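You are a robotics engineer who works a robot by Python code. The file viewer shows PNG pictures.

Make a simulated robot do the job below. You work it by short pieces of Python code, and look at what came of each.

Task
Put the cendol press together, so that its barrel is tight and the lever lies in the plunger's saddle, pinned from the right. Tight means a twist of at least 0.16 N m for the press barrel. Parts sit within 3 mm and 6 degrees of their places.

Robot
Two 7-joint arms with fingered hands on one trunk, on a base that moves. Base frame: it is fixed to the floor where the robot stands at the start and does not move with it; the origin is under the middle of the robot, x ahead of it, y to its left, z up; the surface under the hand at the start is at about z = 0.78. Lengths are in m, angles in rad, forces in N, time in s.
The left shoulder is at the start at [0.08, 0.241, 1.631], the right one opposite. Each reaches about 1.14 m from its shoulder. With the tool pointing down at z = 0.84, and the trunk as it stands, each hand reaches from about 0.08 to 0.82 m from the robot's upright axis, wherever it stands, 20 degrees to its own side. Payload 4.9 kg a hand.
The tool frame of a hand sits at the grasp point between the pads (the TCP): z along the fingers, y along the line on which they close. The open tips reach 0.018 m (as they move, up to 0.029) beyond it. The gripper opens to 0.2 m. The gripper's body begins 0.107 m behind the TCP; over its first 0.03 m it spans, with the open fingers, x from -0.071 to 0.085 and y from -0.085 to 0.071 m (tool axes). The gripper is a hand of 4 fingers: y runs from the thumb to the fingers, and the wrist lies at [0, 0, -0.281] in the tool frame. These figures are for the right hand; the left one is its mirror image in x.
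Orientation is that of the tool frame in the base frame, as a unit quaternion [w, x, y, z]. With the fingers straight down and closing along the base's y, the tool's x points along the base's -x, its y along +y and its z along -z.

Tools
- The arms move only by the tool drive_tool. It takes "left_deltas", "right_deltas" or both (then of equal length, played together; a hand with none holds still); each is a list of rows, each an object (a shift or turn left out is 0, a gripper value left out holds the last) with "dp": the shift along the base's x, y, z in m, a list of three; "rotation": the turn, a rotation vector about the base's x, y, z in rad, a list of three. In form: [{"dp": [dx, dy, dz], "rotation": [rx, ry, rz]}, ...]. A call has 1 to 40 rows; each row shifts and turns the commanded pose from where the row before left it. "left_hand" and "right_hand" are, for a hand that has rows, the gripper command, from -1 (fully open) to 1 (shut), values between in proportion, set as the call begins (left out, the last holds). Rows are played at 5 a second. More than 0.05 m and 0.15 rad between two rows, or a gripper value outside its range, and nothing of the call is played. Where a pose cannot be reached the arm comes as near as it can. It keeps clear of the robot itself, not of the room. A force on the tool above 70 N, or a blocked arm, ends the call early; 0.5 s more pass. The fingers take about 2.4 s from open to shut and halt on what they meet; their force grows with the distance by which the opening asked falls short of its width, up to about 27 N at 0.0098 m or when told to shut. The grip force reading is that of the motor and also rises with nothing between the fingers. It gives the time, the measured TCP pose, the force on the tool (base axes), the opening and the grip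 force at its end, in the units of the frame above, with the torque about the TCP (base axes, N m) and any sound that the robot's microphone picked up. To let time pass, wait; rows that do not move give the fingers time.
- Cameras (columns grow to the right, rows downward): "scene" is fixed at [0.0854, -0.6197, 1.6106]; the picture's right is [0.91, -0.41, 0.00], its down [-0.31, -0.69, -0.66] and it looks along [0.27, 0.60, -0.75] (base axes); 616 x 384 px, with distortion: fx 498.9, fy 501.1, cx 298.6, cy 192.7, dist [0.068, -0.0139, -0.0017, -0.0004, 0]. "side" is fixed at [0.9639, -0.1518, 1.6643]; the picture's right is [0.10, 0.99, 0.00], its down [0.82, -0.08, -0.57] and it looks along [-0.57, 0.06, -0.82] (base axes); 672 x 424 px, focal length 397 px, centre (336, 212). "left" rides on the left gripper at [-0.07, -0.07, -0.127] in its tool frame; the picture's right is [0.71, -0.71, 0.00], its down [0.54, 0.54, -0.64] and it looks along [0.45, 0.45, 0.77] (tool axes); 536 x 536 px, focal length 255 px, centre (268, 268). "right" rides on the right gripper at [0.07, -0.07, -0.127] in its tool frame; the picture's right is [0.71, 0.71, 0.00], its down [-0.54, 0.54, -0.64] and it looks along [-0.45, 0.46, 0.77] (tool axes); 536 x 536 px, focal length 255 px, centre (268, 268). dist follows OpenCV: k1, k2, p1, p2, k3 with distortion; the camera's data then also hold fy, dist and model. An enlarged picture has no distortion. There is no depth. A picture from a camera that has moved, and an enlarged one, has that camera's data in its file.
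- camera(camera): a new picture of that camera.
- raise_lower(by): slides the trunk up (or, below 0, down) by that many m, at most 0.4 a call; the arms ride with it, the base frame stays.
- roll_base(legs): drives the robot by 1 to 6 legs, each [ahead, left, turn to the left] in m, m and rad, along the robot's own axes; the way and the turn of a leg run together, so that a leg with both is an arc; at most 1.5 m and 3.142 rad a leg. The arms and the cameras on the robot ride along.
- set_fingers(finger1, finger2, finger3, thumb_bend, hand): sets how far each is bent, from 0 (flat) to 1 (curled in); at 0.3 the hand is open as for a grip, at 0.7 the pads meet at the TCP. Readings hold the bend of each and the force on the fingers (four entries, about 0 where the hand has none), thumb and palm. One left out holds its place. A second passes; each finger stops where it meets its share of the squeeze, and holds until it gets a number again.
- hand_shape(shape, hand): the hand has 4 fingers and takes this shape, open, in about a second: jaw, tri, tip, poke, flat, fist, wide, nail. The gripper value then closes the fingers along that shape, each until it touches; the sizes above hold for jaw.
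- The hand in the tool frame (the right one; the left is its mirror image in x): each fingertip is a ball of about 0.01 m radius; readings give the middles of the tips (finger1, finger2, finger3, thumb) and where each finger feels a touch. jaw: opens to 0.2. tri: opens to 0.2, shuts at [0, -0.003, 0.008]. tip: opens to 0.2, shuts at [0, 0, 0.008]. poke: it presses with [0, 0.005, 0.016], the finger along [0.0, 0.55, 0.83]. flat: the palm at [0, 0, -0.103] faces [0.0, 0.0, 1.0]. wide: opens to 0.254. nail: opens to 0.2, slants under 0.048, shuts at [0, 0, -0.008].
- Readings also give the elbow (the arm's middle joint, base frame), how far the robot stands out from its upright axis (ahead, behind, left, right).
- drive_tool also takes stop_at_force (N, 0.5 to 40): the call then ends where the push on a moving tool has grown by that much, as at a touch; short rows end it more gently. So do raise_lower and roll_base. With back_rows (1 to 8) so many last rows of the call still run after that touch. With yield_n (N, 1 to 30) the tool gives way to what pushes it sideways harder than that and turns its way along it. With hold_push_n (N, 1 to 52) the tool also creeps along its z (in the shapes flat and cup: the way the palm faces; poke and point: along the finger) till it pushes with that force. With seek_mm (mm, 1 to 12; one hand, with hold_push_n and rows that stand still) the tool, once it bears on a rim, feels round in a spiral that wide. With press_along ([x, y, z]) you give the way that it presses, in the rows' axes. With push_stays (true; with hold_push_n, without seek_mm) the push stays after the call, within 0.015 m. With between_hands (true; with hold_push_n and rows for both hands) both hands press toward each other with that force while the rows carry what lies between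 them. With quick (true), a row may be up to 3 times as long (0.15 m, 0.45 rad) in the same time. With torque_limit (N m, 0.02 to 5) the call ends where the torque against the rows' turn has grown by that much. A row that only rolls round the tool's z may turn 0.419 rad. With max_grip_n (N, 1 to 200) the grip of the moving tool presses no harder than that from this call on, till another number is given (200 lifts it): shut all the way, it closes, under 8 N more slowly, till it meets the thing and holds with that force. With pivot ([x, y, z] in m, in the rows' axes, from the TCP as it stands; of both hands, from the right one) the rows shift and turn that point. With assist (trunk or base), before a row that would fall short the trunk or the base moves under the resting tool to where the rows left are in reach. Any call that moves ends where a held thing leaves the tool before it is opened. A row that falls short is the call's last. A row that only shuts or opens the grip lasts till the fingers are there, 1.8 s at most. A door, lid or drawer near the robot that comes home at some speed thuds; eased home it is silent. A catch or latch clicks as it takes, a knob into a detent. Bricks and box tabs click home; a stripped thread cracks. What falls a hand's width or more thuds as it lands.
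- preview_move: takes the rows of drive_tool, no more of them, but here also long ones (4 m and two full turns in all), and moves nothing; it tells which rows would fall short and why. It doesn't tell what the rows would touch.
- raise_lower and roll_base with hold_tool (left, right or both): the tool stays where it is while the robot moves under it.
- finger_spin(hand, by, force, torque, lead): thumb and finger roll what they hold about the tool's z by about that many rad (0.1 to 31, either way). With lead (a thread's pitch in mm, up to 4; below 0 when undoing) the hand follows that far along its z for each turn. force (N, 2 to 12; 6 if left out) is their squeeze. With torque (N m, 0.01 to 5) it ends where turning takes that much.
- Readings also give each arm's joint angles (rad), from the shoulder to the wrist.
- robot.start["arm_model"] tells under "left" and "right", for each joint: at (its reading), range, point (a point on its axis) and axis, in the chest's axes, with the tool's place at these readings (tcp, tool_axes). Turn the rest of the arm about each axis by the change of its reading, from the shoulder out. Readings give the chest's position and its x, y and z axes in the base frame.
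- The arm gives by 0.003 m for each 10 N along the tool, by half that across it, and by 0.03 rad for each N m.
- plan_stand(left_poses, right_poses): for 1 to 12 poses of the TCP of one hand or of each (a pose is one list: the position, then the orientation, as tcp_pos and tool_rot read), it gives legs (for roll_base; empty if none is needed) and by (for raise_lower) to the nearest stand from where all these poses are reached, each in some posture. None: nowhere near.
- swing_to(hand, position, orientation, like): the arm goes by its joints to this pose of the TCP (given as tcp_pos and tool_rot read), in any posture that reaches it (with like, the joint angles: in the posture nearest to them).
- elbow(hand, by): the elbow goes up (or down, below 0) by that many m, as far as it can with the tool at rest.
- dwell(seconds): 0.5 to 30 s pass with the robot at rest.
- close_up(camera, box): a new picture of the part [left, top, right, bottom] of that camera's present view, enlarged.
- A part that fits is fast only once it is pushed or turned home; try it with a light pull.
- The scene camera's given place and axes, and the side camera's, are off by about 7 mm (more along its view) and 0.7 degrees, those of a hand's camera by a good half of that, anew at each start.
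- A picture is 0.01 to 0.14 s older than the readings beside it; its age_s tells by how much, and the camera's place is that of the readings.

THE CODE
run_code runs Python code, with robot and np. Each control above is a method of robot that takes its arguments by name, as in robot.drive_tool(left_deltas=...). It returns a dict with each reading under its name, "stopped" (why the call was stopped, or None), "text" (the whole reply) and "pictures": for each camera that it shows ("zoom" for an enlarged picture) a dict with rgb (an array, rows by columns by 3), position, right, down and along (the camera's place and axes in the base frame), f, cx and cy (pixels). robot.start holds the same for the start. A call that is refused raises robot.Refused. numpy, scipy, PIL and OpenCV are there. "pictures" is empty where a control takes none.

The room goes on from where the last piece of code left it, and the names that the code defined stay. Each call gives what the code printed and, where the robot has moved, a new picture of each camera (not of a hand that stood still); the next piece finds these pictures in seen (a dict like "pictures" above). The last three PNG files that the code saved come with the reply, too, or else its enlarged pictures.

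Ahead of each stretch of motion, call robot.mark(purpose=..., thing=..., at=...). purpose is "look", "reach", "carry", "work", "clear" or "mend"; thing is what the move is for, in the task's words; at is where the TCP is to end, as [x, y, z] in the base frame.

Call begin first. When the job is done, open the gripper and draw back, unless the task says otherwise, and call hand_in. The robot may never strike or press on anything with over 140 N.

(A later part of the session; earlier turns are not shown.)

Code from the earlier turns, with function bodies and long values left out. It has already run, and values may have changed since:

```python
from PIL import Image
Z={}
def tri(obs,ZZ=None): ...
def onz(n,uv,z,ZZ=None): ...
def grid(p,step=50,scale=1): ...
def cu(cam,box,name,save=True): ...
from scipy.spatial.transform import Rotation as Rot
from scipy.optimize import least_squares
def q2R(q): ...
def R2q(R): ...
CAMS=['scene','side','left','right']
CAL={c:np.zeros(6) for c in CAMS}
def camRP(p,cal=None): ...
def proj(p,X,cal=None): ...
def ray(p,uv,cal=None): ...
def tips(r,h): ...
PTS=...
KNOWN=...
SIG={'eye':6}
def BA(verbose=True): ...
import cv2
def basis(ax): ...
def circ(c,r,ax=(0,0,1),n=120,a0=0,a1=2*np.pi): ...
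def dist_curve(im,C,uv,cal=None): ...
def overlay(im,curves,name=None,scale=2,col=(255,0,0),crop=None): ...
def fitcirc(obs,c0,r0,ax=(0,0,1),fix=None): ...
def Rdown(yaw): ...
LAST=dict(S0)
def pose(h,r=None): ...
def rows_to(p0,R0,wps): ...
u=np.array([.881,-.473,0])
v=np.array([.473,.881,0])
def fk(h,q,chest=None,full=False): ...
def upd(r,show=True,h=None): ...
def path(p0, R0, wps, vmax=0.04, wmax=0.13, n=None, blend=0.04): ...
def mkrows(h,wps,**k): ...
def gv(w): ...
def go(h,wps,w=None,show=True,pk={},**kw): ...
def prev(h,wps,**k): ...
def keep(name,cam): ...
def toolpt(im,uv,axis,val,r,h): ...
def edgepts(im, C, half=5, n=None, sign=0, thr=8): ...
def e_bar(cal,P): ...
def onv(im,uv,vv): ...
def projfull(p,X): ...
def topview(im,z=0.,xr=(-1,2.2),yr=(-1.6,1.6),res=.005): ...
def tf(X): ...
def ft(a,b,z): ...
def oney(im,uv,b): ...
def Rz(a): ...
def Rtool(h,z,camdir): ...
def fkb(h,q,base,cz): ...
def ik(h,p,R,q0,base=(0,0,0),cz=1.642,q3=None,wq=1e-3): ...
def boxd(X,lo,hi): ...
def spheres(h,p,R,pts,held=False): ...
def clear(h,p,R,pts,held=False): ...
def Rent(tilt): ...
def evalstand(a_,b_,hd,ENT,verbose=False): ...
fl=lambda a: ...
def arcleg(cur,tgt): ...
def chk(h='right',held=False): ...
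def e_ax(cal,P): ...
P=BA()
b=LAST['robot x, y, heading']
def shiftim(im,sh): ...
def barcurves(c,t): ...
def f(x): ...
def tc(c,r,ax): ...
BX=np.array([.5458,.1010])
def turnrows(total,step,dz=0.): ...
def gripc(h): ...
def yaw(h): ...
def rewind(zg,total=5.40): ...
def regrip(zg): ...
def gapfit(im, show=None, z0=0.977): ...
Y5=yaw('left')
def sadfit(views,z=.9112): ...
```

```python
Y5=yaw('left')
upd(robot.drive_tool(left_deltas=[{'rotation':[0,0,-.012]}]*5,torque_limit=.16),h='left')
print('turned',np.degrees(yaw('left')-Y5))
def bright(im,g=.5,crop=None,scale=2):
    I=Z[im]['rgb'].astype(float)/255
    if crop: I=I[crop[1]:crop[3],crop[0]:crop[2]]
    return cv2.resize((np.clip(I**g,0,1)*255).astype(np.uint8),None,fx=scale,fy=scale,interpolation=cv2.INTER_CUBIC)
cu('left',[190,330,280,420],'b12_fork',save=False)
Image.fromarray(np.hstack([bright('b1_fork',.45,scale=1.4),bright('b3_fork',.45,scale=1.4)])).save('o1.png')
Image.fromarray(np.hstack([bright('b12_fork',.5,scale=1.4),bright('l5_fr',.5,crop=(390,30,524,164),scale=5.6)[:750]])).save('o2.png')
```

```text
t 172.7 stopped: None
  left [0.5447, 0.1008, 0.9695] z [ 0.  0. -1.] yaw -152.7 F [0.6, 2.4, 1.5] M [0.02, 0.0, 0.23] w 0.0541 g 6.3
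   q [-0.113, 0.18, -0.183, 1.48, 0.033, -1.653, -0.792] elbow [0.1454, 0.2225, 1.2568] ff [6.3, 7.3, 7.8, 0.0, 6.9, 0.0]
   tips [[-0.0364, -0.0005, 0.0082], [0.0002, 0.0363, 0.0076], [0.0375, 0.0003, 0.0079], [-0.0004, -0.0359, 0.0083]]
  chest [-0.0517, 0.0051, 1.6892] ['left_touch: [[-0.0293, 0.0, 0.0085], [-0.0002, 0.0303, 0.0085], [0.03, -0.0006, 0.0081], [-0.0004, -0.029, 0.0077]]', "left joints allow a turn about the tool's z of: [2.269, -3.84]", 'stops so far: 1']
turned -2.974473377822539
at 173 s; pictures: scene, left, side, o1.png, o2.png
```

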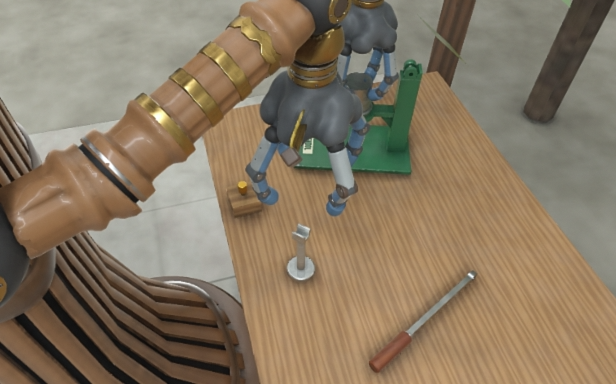

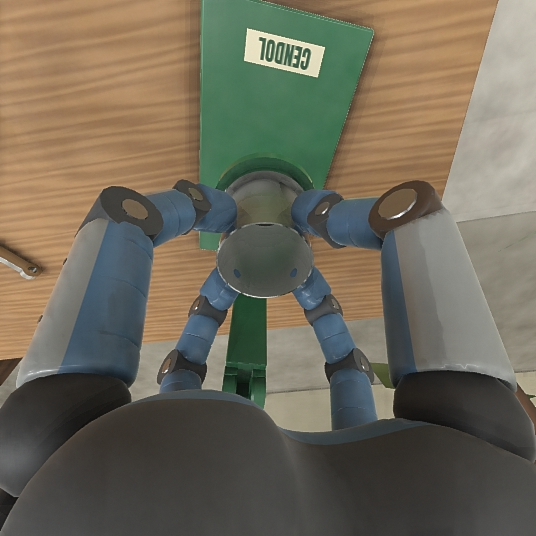

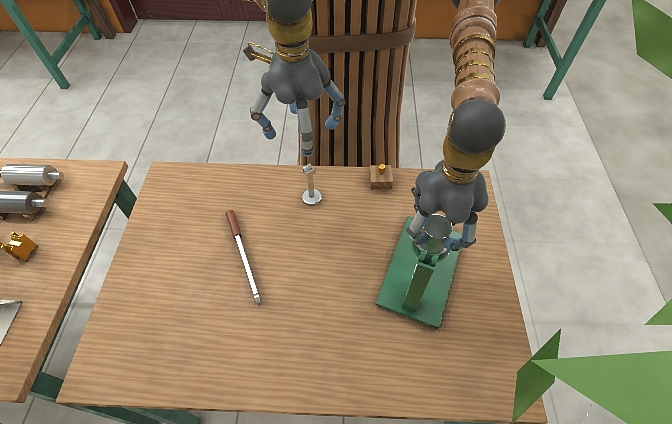

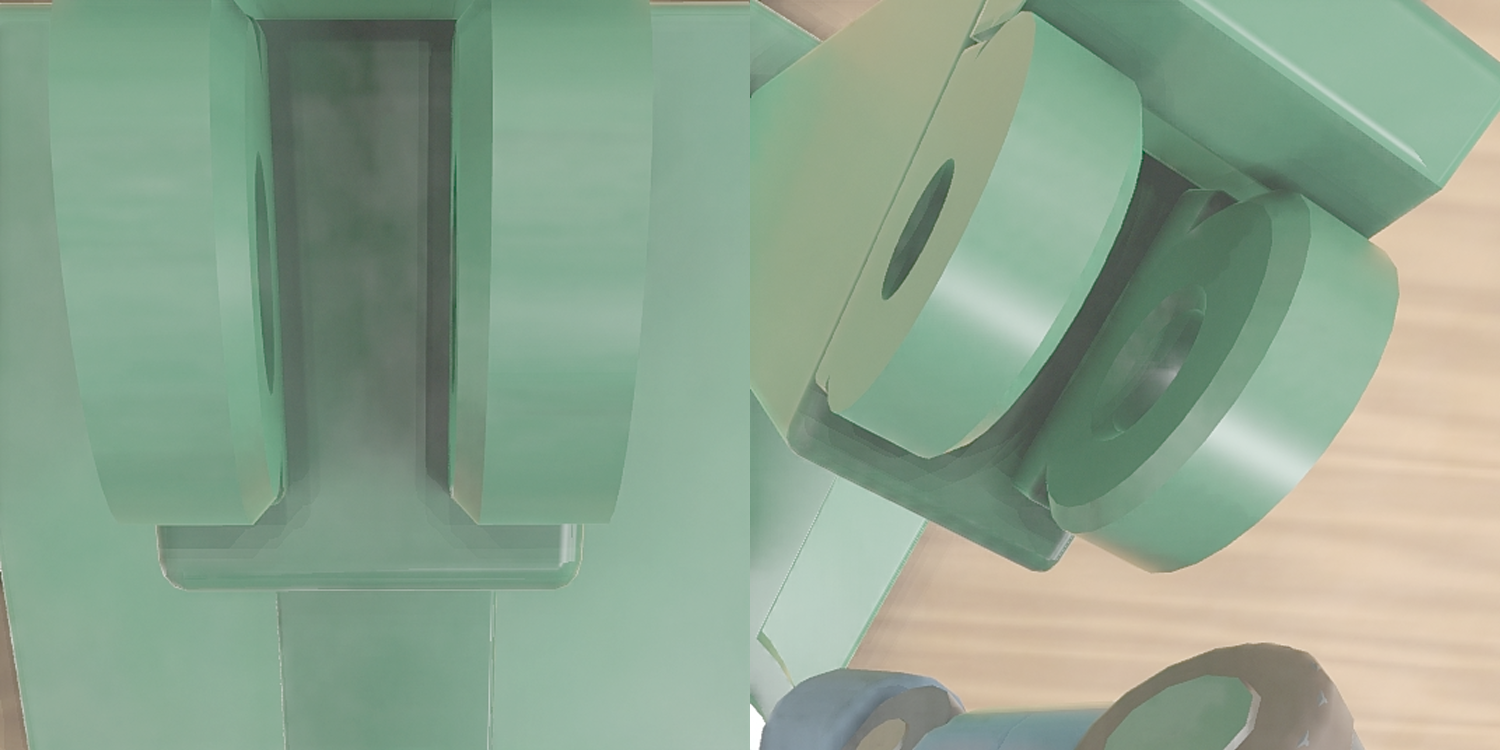

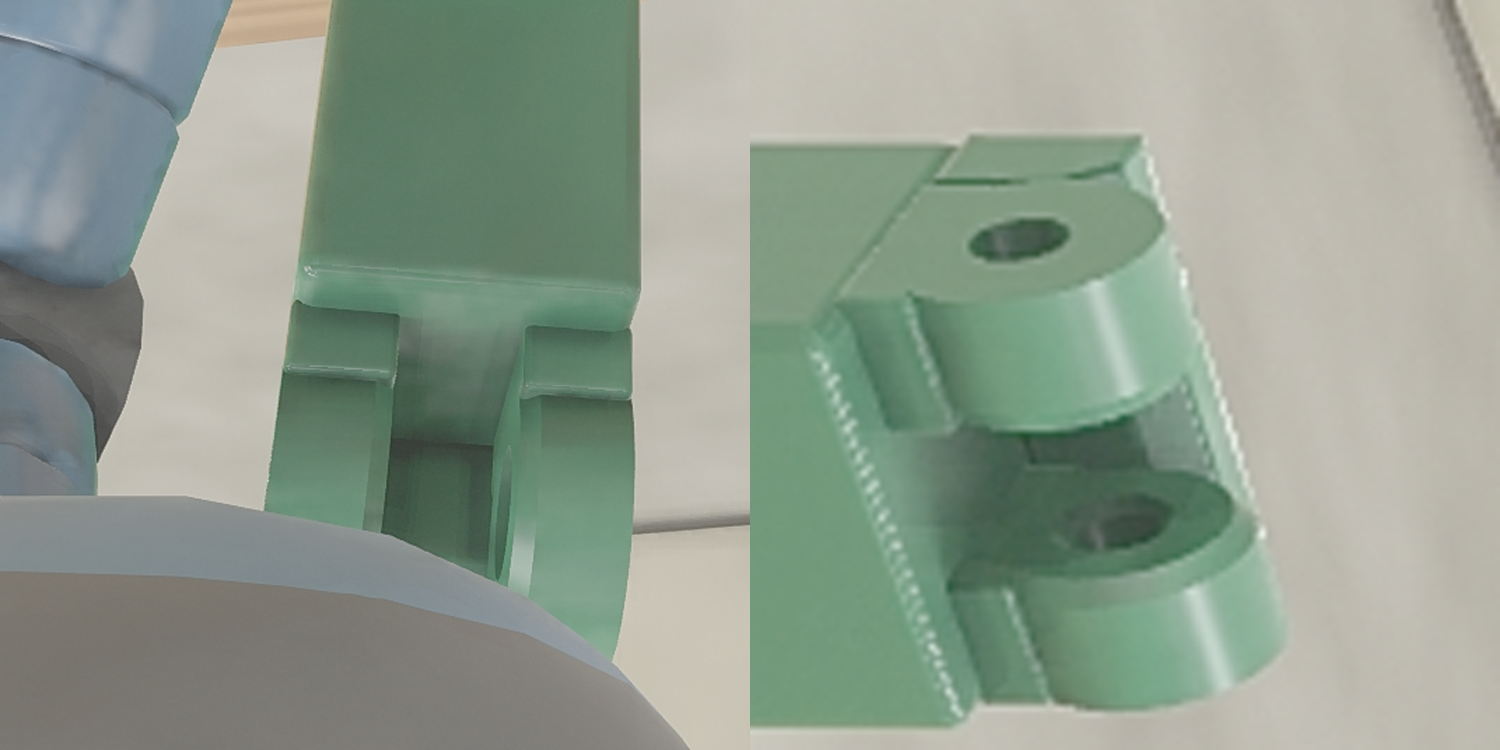

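```python
for i in range(2):
    upd(robot.dwell(seconds=.5),show=False);print(LAST['left_moment'],LAST['left_joint angles'][6])
HL=np.array([.6406,.0679,1.0082])
def onplane(im,uv,X0,n):
    o,d=ray(im,uv);return o+d*((X0-o)@n)/(d@n)
def loc(X,O): return np.array([(X-O)@u,(X-O)@v,X[2]-O[2]])*1000
for nm,im,uv in [('hole l','b5_fork',(220,207)),('hole r','b5_fork',(339,207)),('hole t','b5_fork',(279,180)),('hole b','b5_fork',(279,235)),('cheek top','b5_fork',(310,288)),('cheek back','b5_fork',(457,215)),('cheek foot back','b5_fork',(328,114)),('cheek foot','b5_fork',(160,153)),('stop foot front','b5_fork',(339,113)),('stop foot back','b5_fork',(443,89)),('stop knee','b5_fork',(440,175)),('stop top','b5_fork',(503,186))]:
    print(nm,loc(onplane(im,uv,HL,v),HL))
# across the fork, from above
for uv in [(35,0),(78,373),(180,373),(203,355),(325,355),(342,374),(440,374)]:
    o,d=ray('b1_fork',uv);c=np.array([HL[0],HL[1],HL[2]])
    # point on the cheek's outer cylinder where the ray passes nearest to the hole axis
    n=np.cross(d,v);w=np.cross(v,n);X=o+d*((c-o)@w)/(d@w);print(uv,loc(X,HL))
lv=np.array([np.cos(np.radians(16.4)),np.sin(np.radians(16.4)),0]);ln=np.array([-lv[1],lv[0],0])
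X0=np.array([.5772,-.3032,.79])+ln*.005
for nm,uv in [('hole c',(255,189)),('hole',(228,193)),('hole',(282,186)),('hole',(260,164)),('hole',(250,215)),('eye',(198,200)),('eye',(243,243)),('eye',(311,178)),('bar top',(241,139)),('bar bot',(306,153)),('bar top2',(299,0)),('bar bot2',(377,0))]:
    X=onplane('r4_eye',uv,X0,ln);print(nm,X,(X-X0)@lv)
print('eye by two views',tri([('r4_eye',(241,139)),('r_lev',(286,383))]),tri([('r4_eye',(190,83)),('r_lev',(258,369))]))
# saddle heights
sd=np.array([np.cos(np.radians(-53.6)),np.sin(np.radians(-53.6)),0]);sn=np.array([-sd[1],sd[0],0]);PL=np.array([.3034,-.154,0])
for nm,uv in [('top',(257,69)),('bot',(254,111)),('top',(333,104)),('bot',(328,146))]: print(nm,onplane('s_pl',uv,PL-sn*.0115,sn))
for nm,uv in [('top',(334,104)),('top',(364,53)),('floor',(337,118)),('floor',(357,92)),('bot',(360,100))]: print(nm,onplane('s_pl',uv,PL+sd*.0118,sd))
```

```text
[-0.01, -0.02, 0.29] -0.792
[0.01, 0.02, 0.27] -0.792
hole l [-3.9301 -0.     -2.0913]
hole r [ 3.8107 -0.      1.6483]
hole t [ 2.2036  0.     -4.0303]
hole b [-2.206  0.     3.586]
cheek top [-4.1563 -0.     11.0754]
cheek back [10.2327  0.      6.0794]
cheek foot back [ 11.371   -0.     -12.3303]
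cheek foot [ -3.7514  -0.     -12.4966]
stop foot front [ 12.1848  -0.     -12.0726]
stop foot back [ 21.1305   0.     -11.9554]
stop knee [12.6884 -0.      0.4107]
stop top [15.3573 -0.      3.706 ]
(35, 0) [11.963  -0.7284  1.3534]
(78, 373) [-11.7745  -0.813    1.0526]
(180, 373) [-11.7641 -10.1694   1.0506]
(203, 355) [-10.4296 -12.3422   0.8112]
(325, 355) [-10.4165 -23.4706   0.809 ]
(342, 374) [-11.8221 -25.0507   1.0618]
(440, 374) [-11.8122 -34.0673   1.0598]
hole c [ 0.5856 -0.2955  0.7913] 0.010207115552089516
hole [ 0.5874 -0.295   0.7965] 0.012110663942531985
hole [ 0.5839 -0.296   0.7859] 0.008466205834201984
hole [ 0.5805 -0.297   0.7926] 0.004928121588134741
hole [ 0.591  -0.2939  0.7898] 0.01582567654750435
eye [ 0.5899 -0.2943  0.8019] 0.014694940585673314
eye [ 0.597  -0.2922  0.7886] 0.02209649385710116
eye [ 0.5811 -0.2968  0.7804] 0.005554455677924938
bar top [ 0.5766 -0.2982  0.7986] 0.0008429300301863323
bar bot [ 0.5764 -0.2982  0.784 ] 0.0006753443215230373
bar top2 [ 0.5497 -0.3061  0.7993] -0.02716265787919872
bar bot2 [ 0.5454 -0.3073  0.7841] -0.031629042466363486
eye by two views (array([ 0.5758, -0.2985,  0.7988]), array([0.0008, 0.0008])) (array([ 0.5787, -0.3074,  0.7992]), array([0.0004, 0.0004]))
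top [ 0.2881 -0.1527  0.9145]
bot [ 0.2874 -0.1517  0.8932]
top [ 0.3028 -0.1725  0.9146]
bot [ 0.302  -0.1714  0.8931]
top [ 0.3057 -0.167   0.9058]
top [ 0.3198 -0.1566  0.9095]
floor [ 0.3073 -0.1658  0.8965]
floor [ 0.3169 -0.1587  0.8949]
bot [ 0.3185 -0.1575  0.8885]
at 174 s; pictures: scene, side
```

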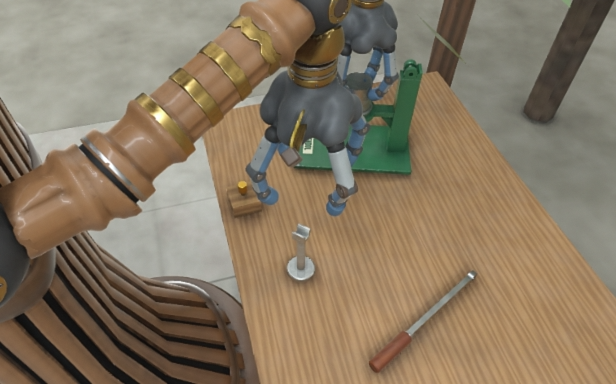

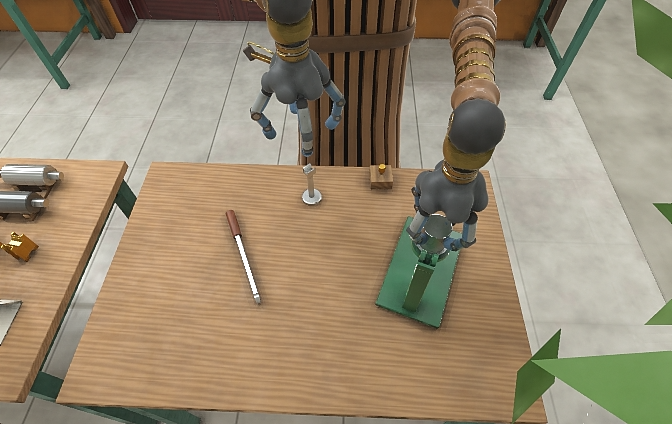

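```python
HC=HL-.0168*v;HR=HC-.0168*v
def campose(h,C,target,down=0):
    a=target-C;a/=np.linalg.norm(a);el=np.arcsin(a[2])-np.radians(down);hz=np.array([a[0],a[1],0]);hz/=np.linalg.norm(hz)
    e2=el-np.radians(39.8);zt=hz*np.cos(e2)+np.array([0,0,np.sin(e2)]);n=-hz*np.sin(e2)+np.array([0,0,np.cos(e2)])
    return C+.127*zt+.099*n,Rtool(h,zt,-n)
pk_,Rk_=campose('left',HC-.22*u+.36*v+[0,0,.2],HC,down=6);print(pk_,Rk_[:,2])
p,R=pose('left')
wl=[(p+[0,0,.07],R),(p+[.01,.08,.13],Rot.from_rotvec(.4*Rot.from_matrix(Rk_@R.T).as_rotvec()).as_matrix()@R),(pk_,Rk_)]
YP=np.radians(-53.6)
wr=[([.3034,-.154,.99],Rdown(YP*.8)),([.3034,-.154,.945],Rdown(YP))]
rl=[{'dp':[0,0,0]}]*3+mkrows('left',wl,vmax=.03,blend=.02);rr=mkrows('right',wr,n=len(rl),vmax=.02)
q=np.array(LAST['left_joint angles'])
for p_,R_ in path(p,R,wl): q,e=ik('left',p_,R_,q,b,1.69)
print(q,e)
t=robot.preview_move(left_deltas=rl,right_deltas=rr)['text'];print(t)
if t.startswith('every row'):
    robot.mark(purpose='reach',thing='plunger',at=[.3034,-.154,.908])
    upd(robot.drive_tool(left_deltas=rl,right_deltas=rr,left_hand=gv(.08),right_hand=gv(.06)))
    cu('right',[210,150,320,260],'p1_r');P1=dict(LAST)
```

```text
[0.6166 0.3398 1.12  ] [ 0.018  -0.3224 -0.9464]
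[ 0.3561  0.3849 -0.0637  1.5164  0.3718 -1.954  -2.4571] 2.3216436004618418e-07
every row is in reach
left fingertips at the last pose, as now bent (base frame): [[0.59, 0.361, 1.104], [0.592, 0.312, 1.121], [0.645, 0.315, 1.121], [0.641, 0.363, 1.104]]
right fingertips at the last pose, as now bent (base frame): [[0.266, -0.102, 0.936], [0.356, -0.116, 0.936], [0.342, -0.206, 0.937], [0.252, -0.193, 0.936]]
t 178.2 stopped: None
  left [0.6176, 0.3415, 1.12] z [ 0.0179 -0.3262 -0.9451] yaw 136.2 F [-0.4, 0.4, 0.4] M [0.0, 0.04, 0.04] w 0.0788 g 0.1
   q [0.358, 0.387, -0.061, 1.517, 0.375, -1.96, -2.473] elbow [0.221, 0.3157, 1.2923] ff [0.0, 0.1, 0.0, 0.1, 0.0, 0.0]
   tips [[-0.0496, 0.0013, 0.0079], [0.0003, 0.0497, 0.009], [0.0498, -0.001, 0.0085], [0.0005, -0.0497, 0.0085]]
  right [0.3047, -0.1551, 0.9455] z [-0.     -0.0045 -1.    ] yaw -53.6 F [1.3, 0.2, 0.2] M [0.02, 0.01, -0.01] w 0.0603 g 0.1
   q [-0.244, -0.374, -0.03, 1.967, -0.016, -1.59, -0.37] elbow [-0.0973, -0.2608, 1.2609] ff [0.0, 0.1, 0.0, 0.1, 0.0, 0.0]
   tips [[0.04, 0.0001, 0.0079], [-0.0004, 0.0402, 0.0078], [-0.0402, 0.0, 0.0083], [-0.0008, -0.0404, 0.008]]
  chest [-0.0515, 0.0082, 1.6901] ["left joints allow a turn about the tool's z of: [0.524, -6.283]", "right joints allow a turn about the tool's z of: [1.745, -3.491]", 'stops so far: 1']
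at 178 s; pictures: scene, right, left, side, p1_r.png
```

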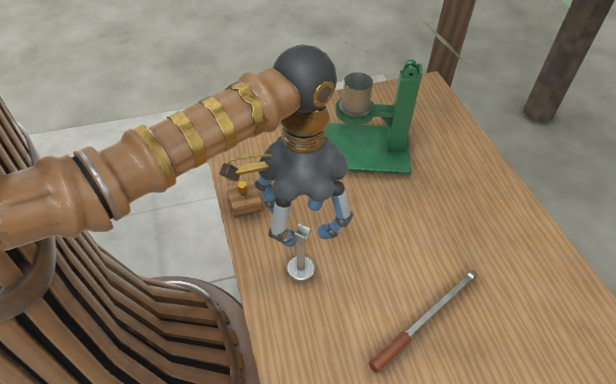

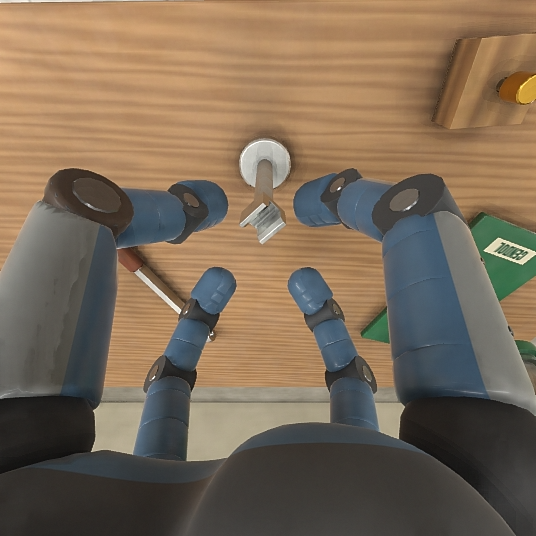

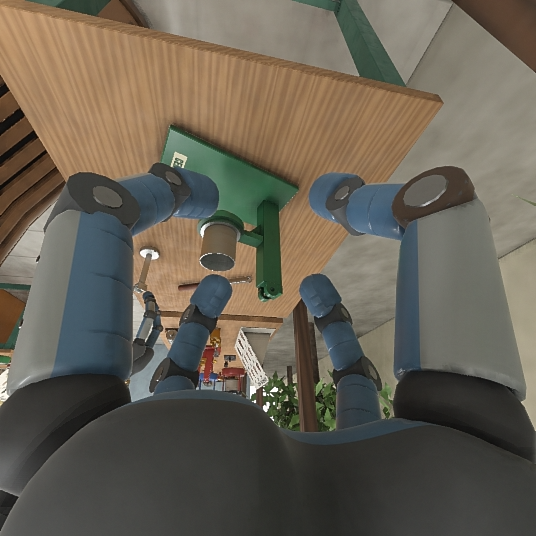

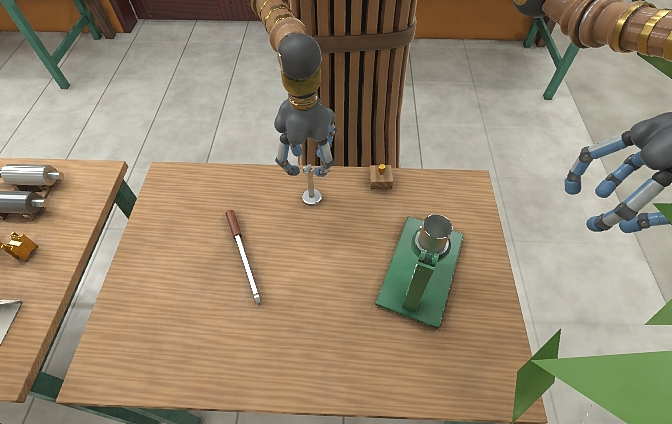

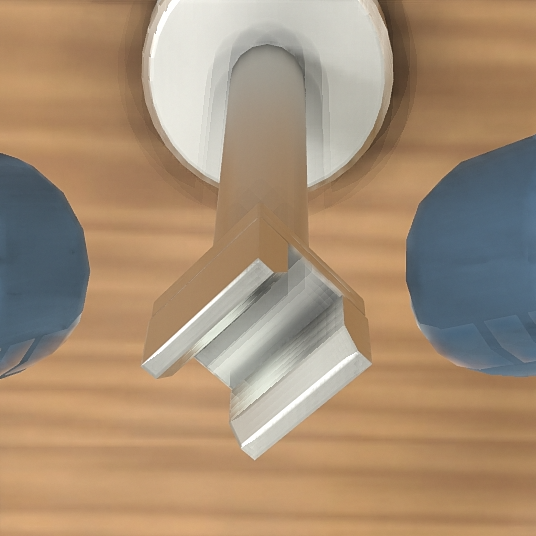

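```python
L=np.array([onz('p1_r',uv,.9112) for uv in [(258,258),(141,364),(255,460),(371,364)]]);print(L,L.mean(0))
d=(L[1]-L[0])+(L[2]-L[3]);print(np.degrees(np.arctan2(d[1],d[0])))
# centre of the saddle's top from four right-camera views
def quadc(im,Q):
    Q=np.array(Q,float);h=lambda p:np.array([*p,1]);x=np.cross(np.cross(h(Q[0]),h(Q[2])),np.cross(h(Q[1]),h(Q[3])));return (im,x[:2]/x[2])
SQ=[quadc('p1_r',[(258,258),(141,364),(255,460),(371,364)]),quadc('r4_pl',[(285,45),(452,198),(313,417),(156,285)]),quadc('r5_pl',[(190,194),(306,267),(222,400),(114,320)]),quadc('b1_pl',[(229,283),(361,323),(319,446),(192,407)])]
print(tri(SQ))
cu('scene',[330,55,432,125],'p1_s');cu('side',[382,205,494,276],'p1_d');cu('left',[190,205,300,315],'p1_l');
```

```text
[[ 0.2838 -0.1501  0.9112]
 [ 0.2973 -0.1689  0.9112]
 [ 0.3159 -0.1557  0.9112]
 [ 0.302  -0.137   0.9112]] [ 0.2998 -0.1529  0.9112]
-53.91552129934679
(array([ 0.3034, -0.154 ,  0.9059]), array([0.0007, 0.0003, 0.0011, 0.0009]))
at 178 s; pictures: p1_s.png, p1_d.png, p1_l.png
```

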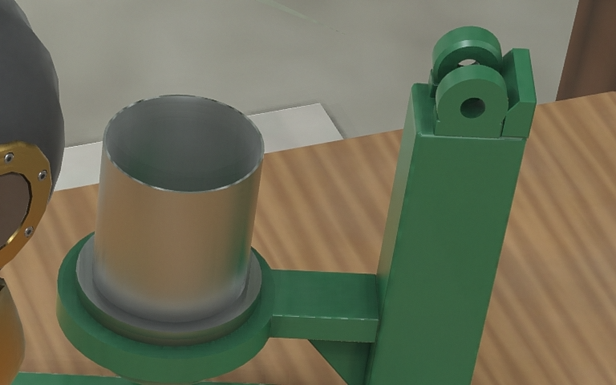

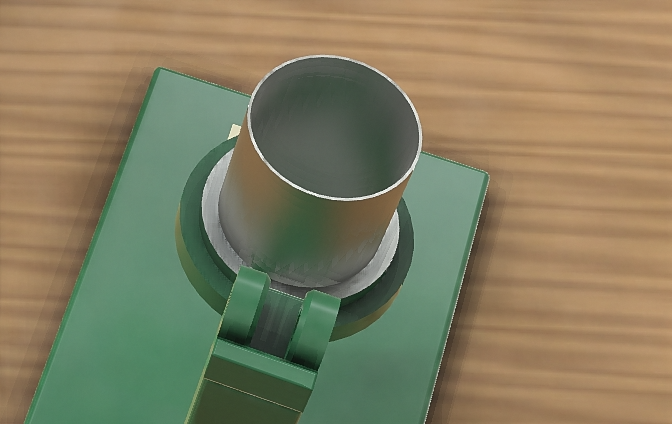

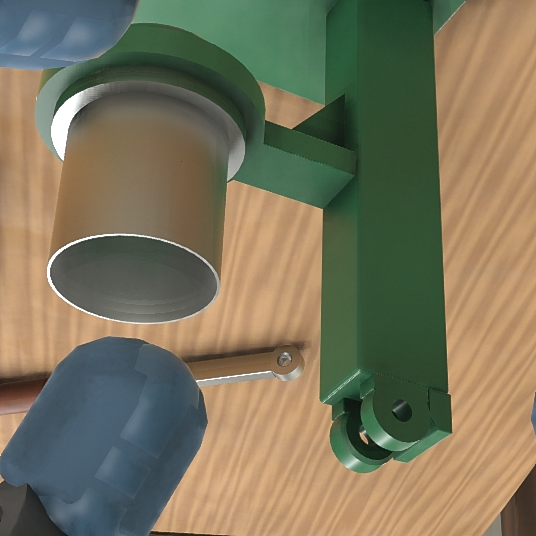

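```python
for im,Q in [('p1_r',[(258,258),(141,364),(255,460),(371,364)]),('r4_pl',[(285,45),(452,198),(313,417),(156,285)]),('r5_pl',[(190,194),(306,267),(222,400),(114,320)]),('b1_pl',[(229,283),(361,323),(319,446),(192,407)])]:
    for uv in Q:
        k=min(['sad1','sad2','sad3','sad4'],key=lambda k:np.linalg.norm(proj(im,P[k])-uv));PTS[k].append((im,uv))
PTS['holeL']+=[('b5_fork',(279,207)),('b3_fork',(120,164)),('p1_l',(402,410)),('l5_fr',(438,73))]
PTS['holeR']+=[('p1_s',(472,107))]
PTS['eyeL']=[('r4_eye',(255,189)),('p1_l',(285,359))]
PTS['rim']=[('p1_s',(184,142.5)),('p1_d',(335,127)),('p1_l',(134,279.5))]
PTS['hrim']=[('h1_l',(247,275))]  # placeholder, removed below
del PTS['hrim'];del PTS['eye']
PTS['hbot']=[('h3_r',(240,281)),('h3_d',(156,231))]
SIG.update(hbot=3,rim=2.5,sad1=2.5,sad2=2.5,sad3=2.5,sad4=2.5)
def posekey(p): return (p['cam'],)+tuple(np.round(p['position'],4)) if p['cam'] in('left','right') else None
PERT={}
def camRP(p,cal=None):
    d=(cal or CAL)[p['cam']]
    if cal is None: d=d+PERT.get(posekey(p),0)
    R=np.stack([p['right'],p['down'],p['along']],1)
    U,_,Vt=np.linalg.svd(R);R=U@Vt
    return R@Rot.from_rotvec(d[3:]).as_matrix(), np.array(p['position'])+R@d[:3]
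def BA2(verbose=True):
    names=list(PTS);obs=[(i,im,uv,SIG.get(n,1.5)) for i,n in enumerate(names) for im,uv in PTS[n]]
    kn=[(im,X,uv,s) for im,X,uv,s in KNOWN]
    keys=sorted({posekey(Z[o[1]]) for o in obs}-{None})
    allo=[o[1] for o in obs]+[k[0] for k in kn]
    R0=np.array([camRP(Z[im],{c:np.zeros(6) for c in CAMS})[0] for im in allo]);O0=np.array([Z[im]['position'] for im in allo])
    F=np.array([Z[im]['f'] for im in allo]);CC=np.array([[Z[im]['cx'],Z[im]['cy']] for im in allo])
    ci=np.array([CAMS.index(Z[im]['cam']) for im in allo]);ki=np.array([keys.index(posekey(Z[im])) if posekey(Z[im]) in keys else -1 for im in allo])
    UV=np.array([o[2] for o in obs]+[k[2] for k in kn],float);pi=np.array([o[0] for o in obs]);XK=np.array([k[1] for k in kn])
    SG=np.array([o[3] for o in obs]+[k[3]*Z[k[0]]['f']/np.linalg.norm(k[1]-Z[k[0]]['position']) for k in kn])
    nk=len(keys);ix={n:i for i,n in enumerate(names)}
    def un(x): return x[:24].reshape(4,6),np.vstack([x[24:24+6*nk].reshape(nk,6),np.zeros((1,6))]),x[24+6*nk:].reshape(-1,3)
    def rep(x):
        c,k,X=un(x);d=c[ci]+k[ki];XX=np.vstack([X[pi],XK])
        l=np.einsum('nij,ni->nj',R0,XX-O0)-d[:,:3];l=Rot.from_rotvec(d[:,3:]).inv().apply(l)
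        return CC+F[:,None]*l[:,:2]/l[:,2:]-UV
    SC=np.array([[.005,.005,.007]+[.008]*3]*2+[[.003,.003,.004]+[.005]*3]*2)
    def f(x):
        c,k,X=un(x);g=lambda n:X[ix[n]]
        r=[(rep(x)/SG[:,None]).ravel(),(c/SC).ravel(),(k[:-1]/np.array([.0006]*3+[.002]*3)).ravel()]
        e=[(g('tNL')[2]-g('tFL')[2])/.001,(g('tNL')[2]-.78)/.004,(g('holeL')[2]-g('holeR')[2])/.0003,((g('holeL')-g('holeR'))@u)/.0005,(np.linalg.norm(g('holeL')-g('holeR'))-.0333)/.0005,(g('fbar')[2]-.094)/.001]
        e+=list((g('rim')[:2]-[.5457,.1011])/.001)+list((g('bartop')[:2]-[.7783,.0555])/.001)+list((g('fbar')[:2]-[.6592,.0935])/.001)
        for gg in (['plFR','plNR','plNL','plFL'],['blk1','blk2','blk3','blk4'],['sad1','sad2','sad3','sad4'],['lab1','lab2','lab3'],['armR','armL']):
            z=np.array([g(k_)[2] for k_ in gg]);e+=list((z-z.mean())/.0004)
        return np.concatenate(r+[e])
    x0=np.concatenate([np.concatenate([CAL[c] for c in CAMS]),np.zeros(6*nk)]+[tri(PTS[n])[0] for n in names])
    s=least_squares(f,x0,loss='soft_l1',f_scale=2,x_scale=.001);c,k,X=un(s.x)
    for i,cn in enumerate(CAMS): CAL[cn]=c[i].copy()
    PERT.clear();PERT.update({kk:k[i].copy() for i,kk in enumerate(keys)})
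    if verbose:
        for cn in CAMS: print(cn,CAL[cn][:3]*1000,np.degrees(CAL[cn][3:]))
        E=np.linalg.norm(rep(s.x),axis=1)
        for i,n in enumerate(names): print(n,X[i],np.round(E[:len(pi)][pi==i],1))
        for kk in keys: print(kk[0],fl(kk[1:]),np.round(PERT[kk][:3]*1000,1),np.round(PERT[kk][3:]*1000,1))
    return {n:X[i] for i,n in enumerate(names)}
P=BA2()
```

```text
scene [2.1319 1.9294 2.9802] [-0.4852 -0.1266 -0.2494]
side [ 0.9569  0.0537 -1.4081] [ 0.0213 -0.1005  0.2573]
left [ 1.8584 -0.3391 -0.4521] [-0.1273  0.1557  0.2664]
right [ 3.6118 -0.387   6.7765] [-0.3471  0.0885 -0.0524]
bartop [0.7779 0.055  0.8731] [0.9 0.2 0.9]
pintop [0.2601 0.0457 0.8433] [0.1 0.1 0.1]
blk1 [0.2871 0.0139 0.8132] [1.3 1.  1.1]
blk2 [0.2278 0.0188 0.8132] [0.8 0.5 0.3]
blk3 [0.2923 0.0732 0.8131] [1.6 1.1 1.3]
blk4 [0.2326 0.0786 0.8131] [1.3 0.9 1.1]
holeR [0.6255 0.0389 1.0075] [0.3 1.2 0.2 0.3]
plFR [ 0.6282 -0.028   0.7923] [1.7 5.3 2.2 0.7]
plNR [0.3965 0.0967 0.7923] [0.5 0.9 2.1 0.5]
plNL [0.4664 0.228  0.7923] [1.5 0.6 1.9 0.3]
plFL [0.699  0.1032 0.7922] [1.9 2.9 1.4 1.5]
tNL [0.2531 0.3669 0.7787] [0.6 0.6 0.7]
tFL [0.9027 0.273  0.7788] [1.4 1.2 2.2]
lab1 [0.464  0.1845 0.7943] [0.2 0.5 0.4]
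lab2 [0.4836 0.1738 0.7945] [0.2 0.4 0.9]
lab3 [0.4312 0.1223 0.7943] [0.6 0.4 1.3]
armR [0.5742 0.0691 0.9055] [0.5 0.7]
armL [0.5875 0.0937 0.9056] [0.6 0.4]
sad1 [ 0.3189 -0.1562  0.9097] [3.6 4.6 0.9 2.6 0.3 2. ]
sad2 [ 0.305  -0.137   0.9098] [3.7 1.8 0.8 1.  2.5 1.7]
sad3 [ 0.3004 -0.1698  0.9099] [5.1 1.9 2.2 2.3 1.7 1.3]
sad4 [ 0.2863 -0.1506  0.9099] [4.7 5.4 1.1 0.1 7.  0.4]
holeL [0.6412 0.0682 1.0075] [0.2 0.1 0.1 0.  0.2 0.6]
fbar [0.6601 0.0942 0.0942] [1.4 0.9 1.5]
eyeL [ 0.5852 -0.2963  0.7907] [0.1 0.4]
rim [0.5457 0.1009 0.9741] [0.2 0.7 0.8]
hbot [ 0.4188 -0.0612  1.147 ] [0.7 1.3]
left [0.325, 0.4208, 1.2203] [-0.   0.2  0.1] [-1.3  0.2 -0.4]
left [0.46, 0.4603, 1.2118] [-0.  -0.1 -0. ] [ 0.7 -0.1  0.2]
left [0.4776, 0.5244, 1.1254] [ 0.  -0.1 -0. ] [0.7 0.2 0.7]
left [0.6109, 0.4743, 1.2071] [ 0.1 -0.   0. ] [-0.1  0.7  0. ]
left [0.6156, 0.1697, 1.0982] [ 0.2 -0.1 -0.2] [ 0.1  0.4 -0. ]
left [0.6452, 0.0915, 1.0993] [-0.1 -0.   0. ] [ 0.  -0.1 -0.1]
left [0.7147, 0.1379, 1.1964] [-0.2  0.1  0. ] [-0.8 -1.1  0.3]
left [0.8456, -0.014, 1.0787] [0.1 0.  0.1] [ 0.3  0.2 -0.1]
right [0.2066, -0.1381, 1.07] [-0.2  0.5  0. ] [-0.8 -0.2 -0.3]
right [0.2506, -0.2422, 1.1863] [ 0.1 -0.   0. ] [0.  0.3 0.1]
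right [0.2666, -0.1636, 1.2159] [0.2 0.2 0.1] [-0.6  0.3  0.6]
right [0.3201, -0.1395, 1.15] [ 0.3 -0.2 -0. ] [ 0.2  1.8 -0.2]
right [0.3483, -0.2477, 1.0787] [-0.1 -0.  -0. ] [ 0.  -0.3 -0.1]
right [0.5116, -0.4177, 1.2269] [-0.1  0.   0. ] [ 0.1 -1.   0.3]
right [0.5124, -0.4179, 1.2857] [ 0.1 -0.  -0. ] [-0.7  0.3 -0.4]
right [0.5261, 0.2329, 0.4853] [-0.2 -0.1  0. ] [ 0.4 -0.9 -0.2]
right [0.5698, 0.0596, 0.2716] [ 0.  -0.3 -0.1] [0.6 0.1 0. ]
at 178 s; pictures: none, as the robot has not moved
```

```python
go('right',[([.3028,-.1535,.9075],Rdown(YP))],w=.044,pk=dict(vmax=.015))
cu('right',[205,185,325,305],'p2_r');P2=dict(LAST)
cu('side',[256,140,368,211],'p2_d');
```

```text
t 179.5 stopped: None
  right [0.3015, -0.1521, 0.9065] z [ 0.0009  0.0018 -1.    ] yaw -53.6 F [-0.5, 0.3, 0.3] M [0.0, -0.04, -0.01] w 0.0433 g 0.1
   q [-0.243, -0.368, -0.031, 1.873, -0.009, -1.499, -0.37] elbow [-0.0951, -0.2603, 1.2592] ff [0.1, 0.0, 0.0, 0.0, 0.0, 0.0]
   tips [[0.0305, 0.0001, 0.0082], [-0.0008, 0.0319, 0.0077], [-0.032, -0.0002, 0.0081], [-0.0009, -0.0314, 0.0074]]
  chest [-0.0516, 0.0081, 1.6901] ["right joints allow a turn about the tool's z of: [1.745, -3.491]", 'stops so far: 1']
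at 180 s; pictures: scene, right, side, p2_r.png, p2_d.png
```

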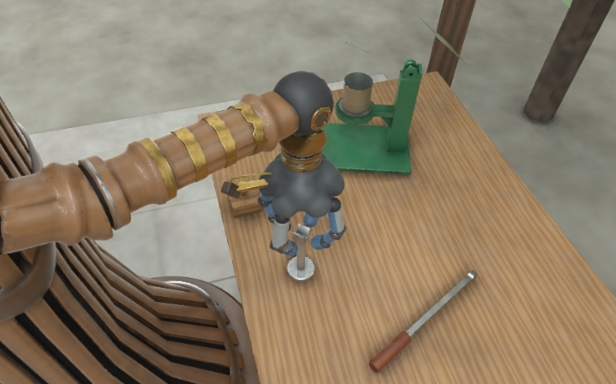

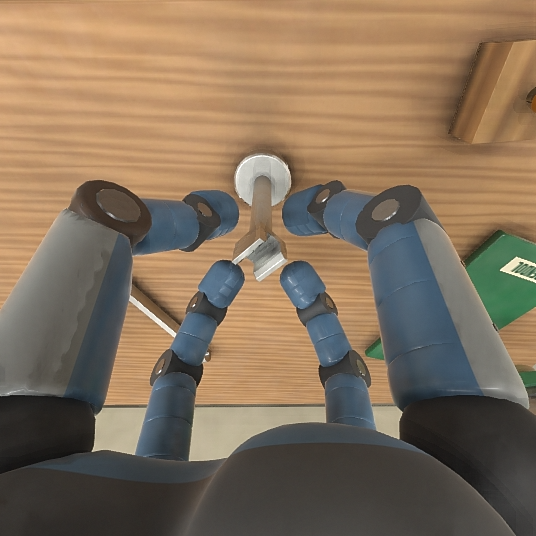

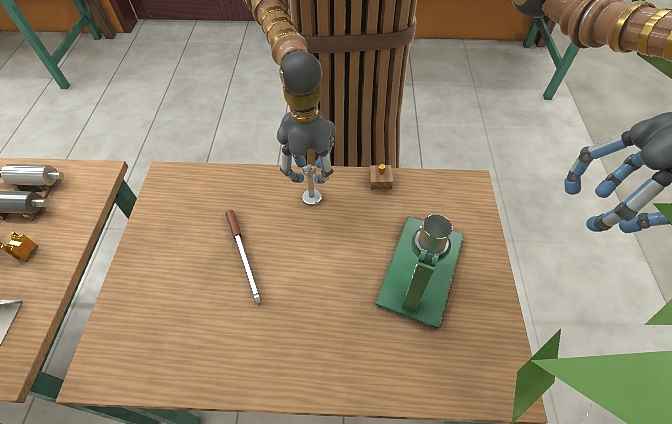

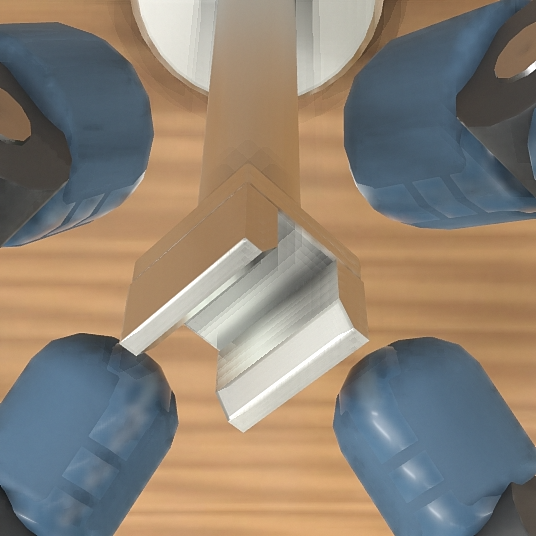

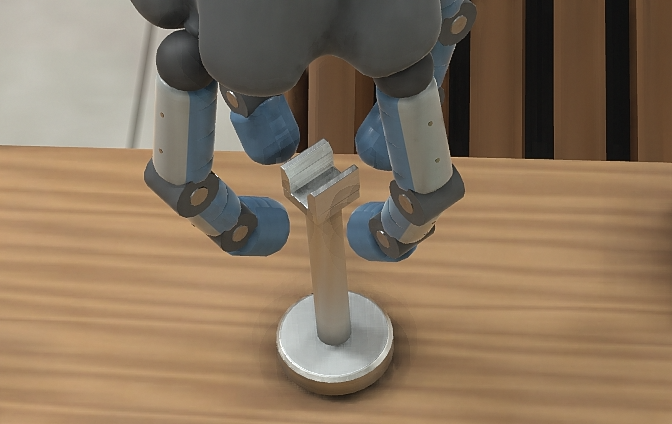

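```python
upd(robot.drive_tool(right_deltas=[{'dp':[.001,-.001,.0003]}],right_hand=1,max_grip_n=7),h='right')
cu('right',[205,185,325,305],'p3_r');P3=dict(LAST)
ff=LAST['right_finger forces']
if min(ff[0],ff[1],ff[2],ff[4])>2.5:
    robot.mark(purpose='carry',thing='plunger',at=[.5457,.101,1.012])
    upd(robot.drive_tool(right_deltas=[{'dp':[0,0,.002]},{'dp':[0,0,.004]},{'dp':[0,0,.004]}]+[{'dp':[0,0,0]}]*3),h='right')
    cu('right',[205,185,325,305],'p4_r');P4=dict(LAST)
cu('side',[256,140,368,211],'p4_d');
```

```text
t 180.2 stopped: None
  right [0.3025, -0.1541, 0.9061] z [ 0.0018  0.0036 -1.    ] yaw -53.6 F [1.1, 0.6, 1.4] M [0.0, 0.01, 0.0] w 0.0288 g 0.1
   q [-0.243, -0.367, -0.03, 1.873, -0.009, -1.499, -0.372] elbow [-0.0957, -0.2647, 1.2575] ff [0.1, 0.0, 0.0, 0.0, 0.0, 0.0]
   tips [[0.0247, -0.0001, 0.0084], [-0.0001, 0.0251, 0.0092], [-0.0239, 0.0, 0.0085], [-0.0004, -0.0249, 0.0082]]
  chest [-0.0515, 0.0081, 1.6901] ["right joints allow a turn about the tool's z of: [1.745, -3.491]", 'stops so far: 1']
at 180 s; pictures: scene, right, side, p3_r.png, p4_d.png
```

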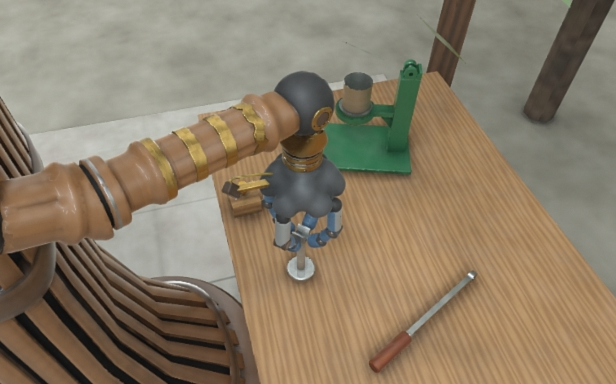

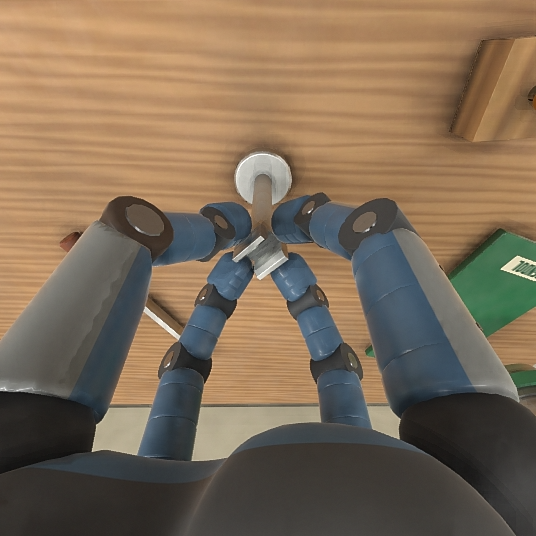

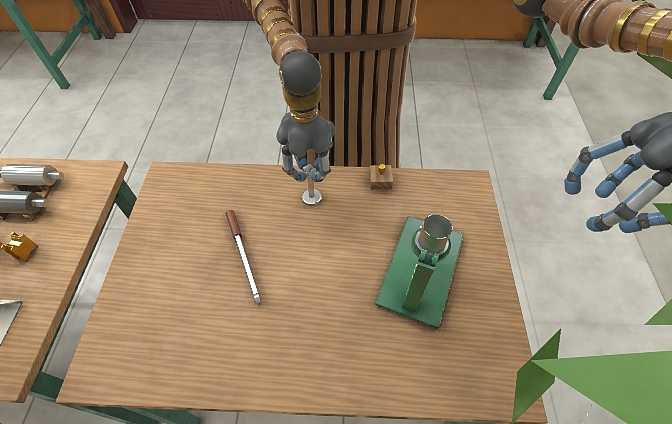

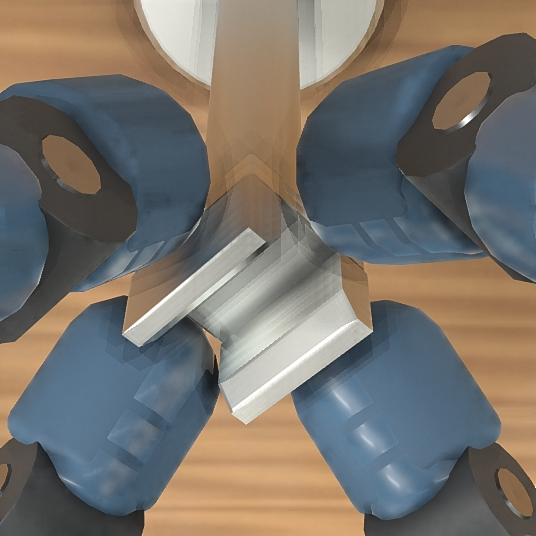

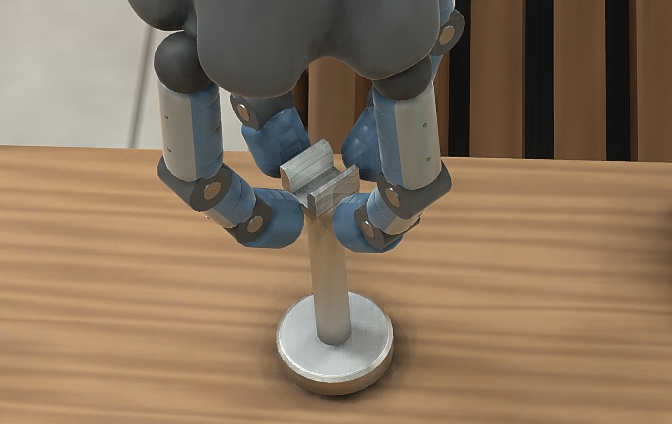

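```python
upd(robot.dwell(seconds=.5),h='right')
cu('right',[205,185,325,305],'p3_r');P3=dict(LAST)
ff=LAST['right_finger forces']
if min(ff[0],ff[1],ff[2],ff[4])>2.5:
    robot.mark(purpose='carry',thing='plunger',at=[.5457,.101,1.012])
    upd(robot.drive_tool(right_deltas=[{'dp':[0,0,.002]},{'dp':[0,0,.004]},{'dp':[0,0,.004]}]+[{'dp':[0,0,0]}]*3),h='right')
    cu('right',[205,185,325,305],'p4_r');P4=dict(LAST)
cu('side',[256,140,368,211],'p4_d');
```

```text
t 180.9 stopped: None
  right [0.3024, -0.1543, 0.9062] z [ 0.0009  0.0018 -1.    ] yaw -53.6 F [-0.3, 0.0, 0.8] M [0.01, -0.04, 0.02] w 0.0169 g 5.2
   q [-0.243, -0.367, -0.03, 1.873, -0.009, -1.501, -0.372] elbow [-0.0957, -0.2647, 1.2575] ff [4.3, 3.9, 5.0, 0.0, 4.4, 0.0]
   tips [[0.02, -0.0004, 0.0086], [0.001, 0.0193, 0.0085], [-0.019, -0.0001, 0.0098], [-0.0004, -0.0193, 0.0089]]
  chest [-0.0516, 0.0081, 1.6901] ['left_mean force: [-0.1, -0.06, 0.07]', 'right_mean force: [-0.14, -0.52, 1.43]', 'right_touch: [[0.0127, -0.0009, 0.0099], [0.0002, 0.0108, 0.0086], [-0.011, -0.0002, 0.0097], [0.0007, -0.0123, 0.0092]]', 'stops so far: 1']
t 182.2 stopped: None
  right [0.3044, -0.1548, 0.9171] z [ 0.0009  0.0018 -1.    ] yaw -53.6 F [0.0, 0.2, -1.6] M [-0.03, 0.0, 0.0] w 0.0184 g 6.9
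   q [-0.243, -0.37, -0.028, 1.897, -0.009, -1.522, -0.374] elbow [-0.0946, -0.262, 1.2566] ff [5.4, 6.1, 6.7, 0.1, 6.5, 0.0]
   tips [[0.02, -0.0004, 0.0086], [0.0003, 0.0191, 0.0081], [-0.0181, -0.0002, 0.0086], [0.0007, -0.0193, 0.0086]]
  chest [-0.0513, 0.0081, 1.6901] ['left_mean force: [0.19, 0.26, -0.13]', 'right_mean force: [-0.21, -0.13, -1.03]', 'right_touch: [[0.0136, 0.0004, 0.0095], [0.0009, 0.011, 0.009], [-0.0112, 0.0, 0.01], [-0.0005, -0.0124, 0.0084]]', "right joints allow a turn about the tool's z of: [1.745, -3.491]", 'stops so far: 1']
at 182 s; pictures: scene, right, side, p3_r.png, p4_r.png, p4_d.png
```

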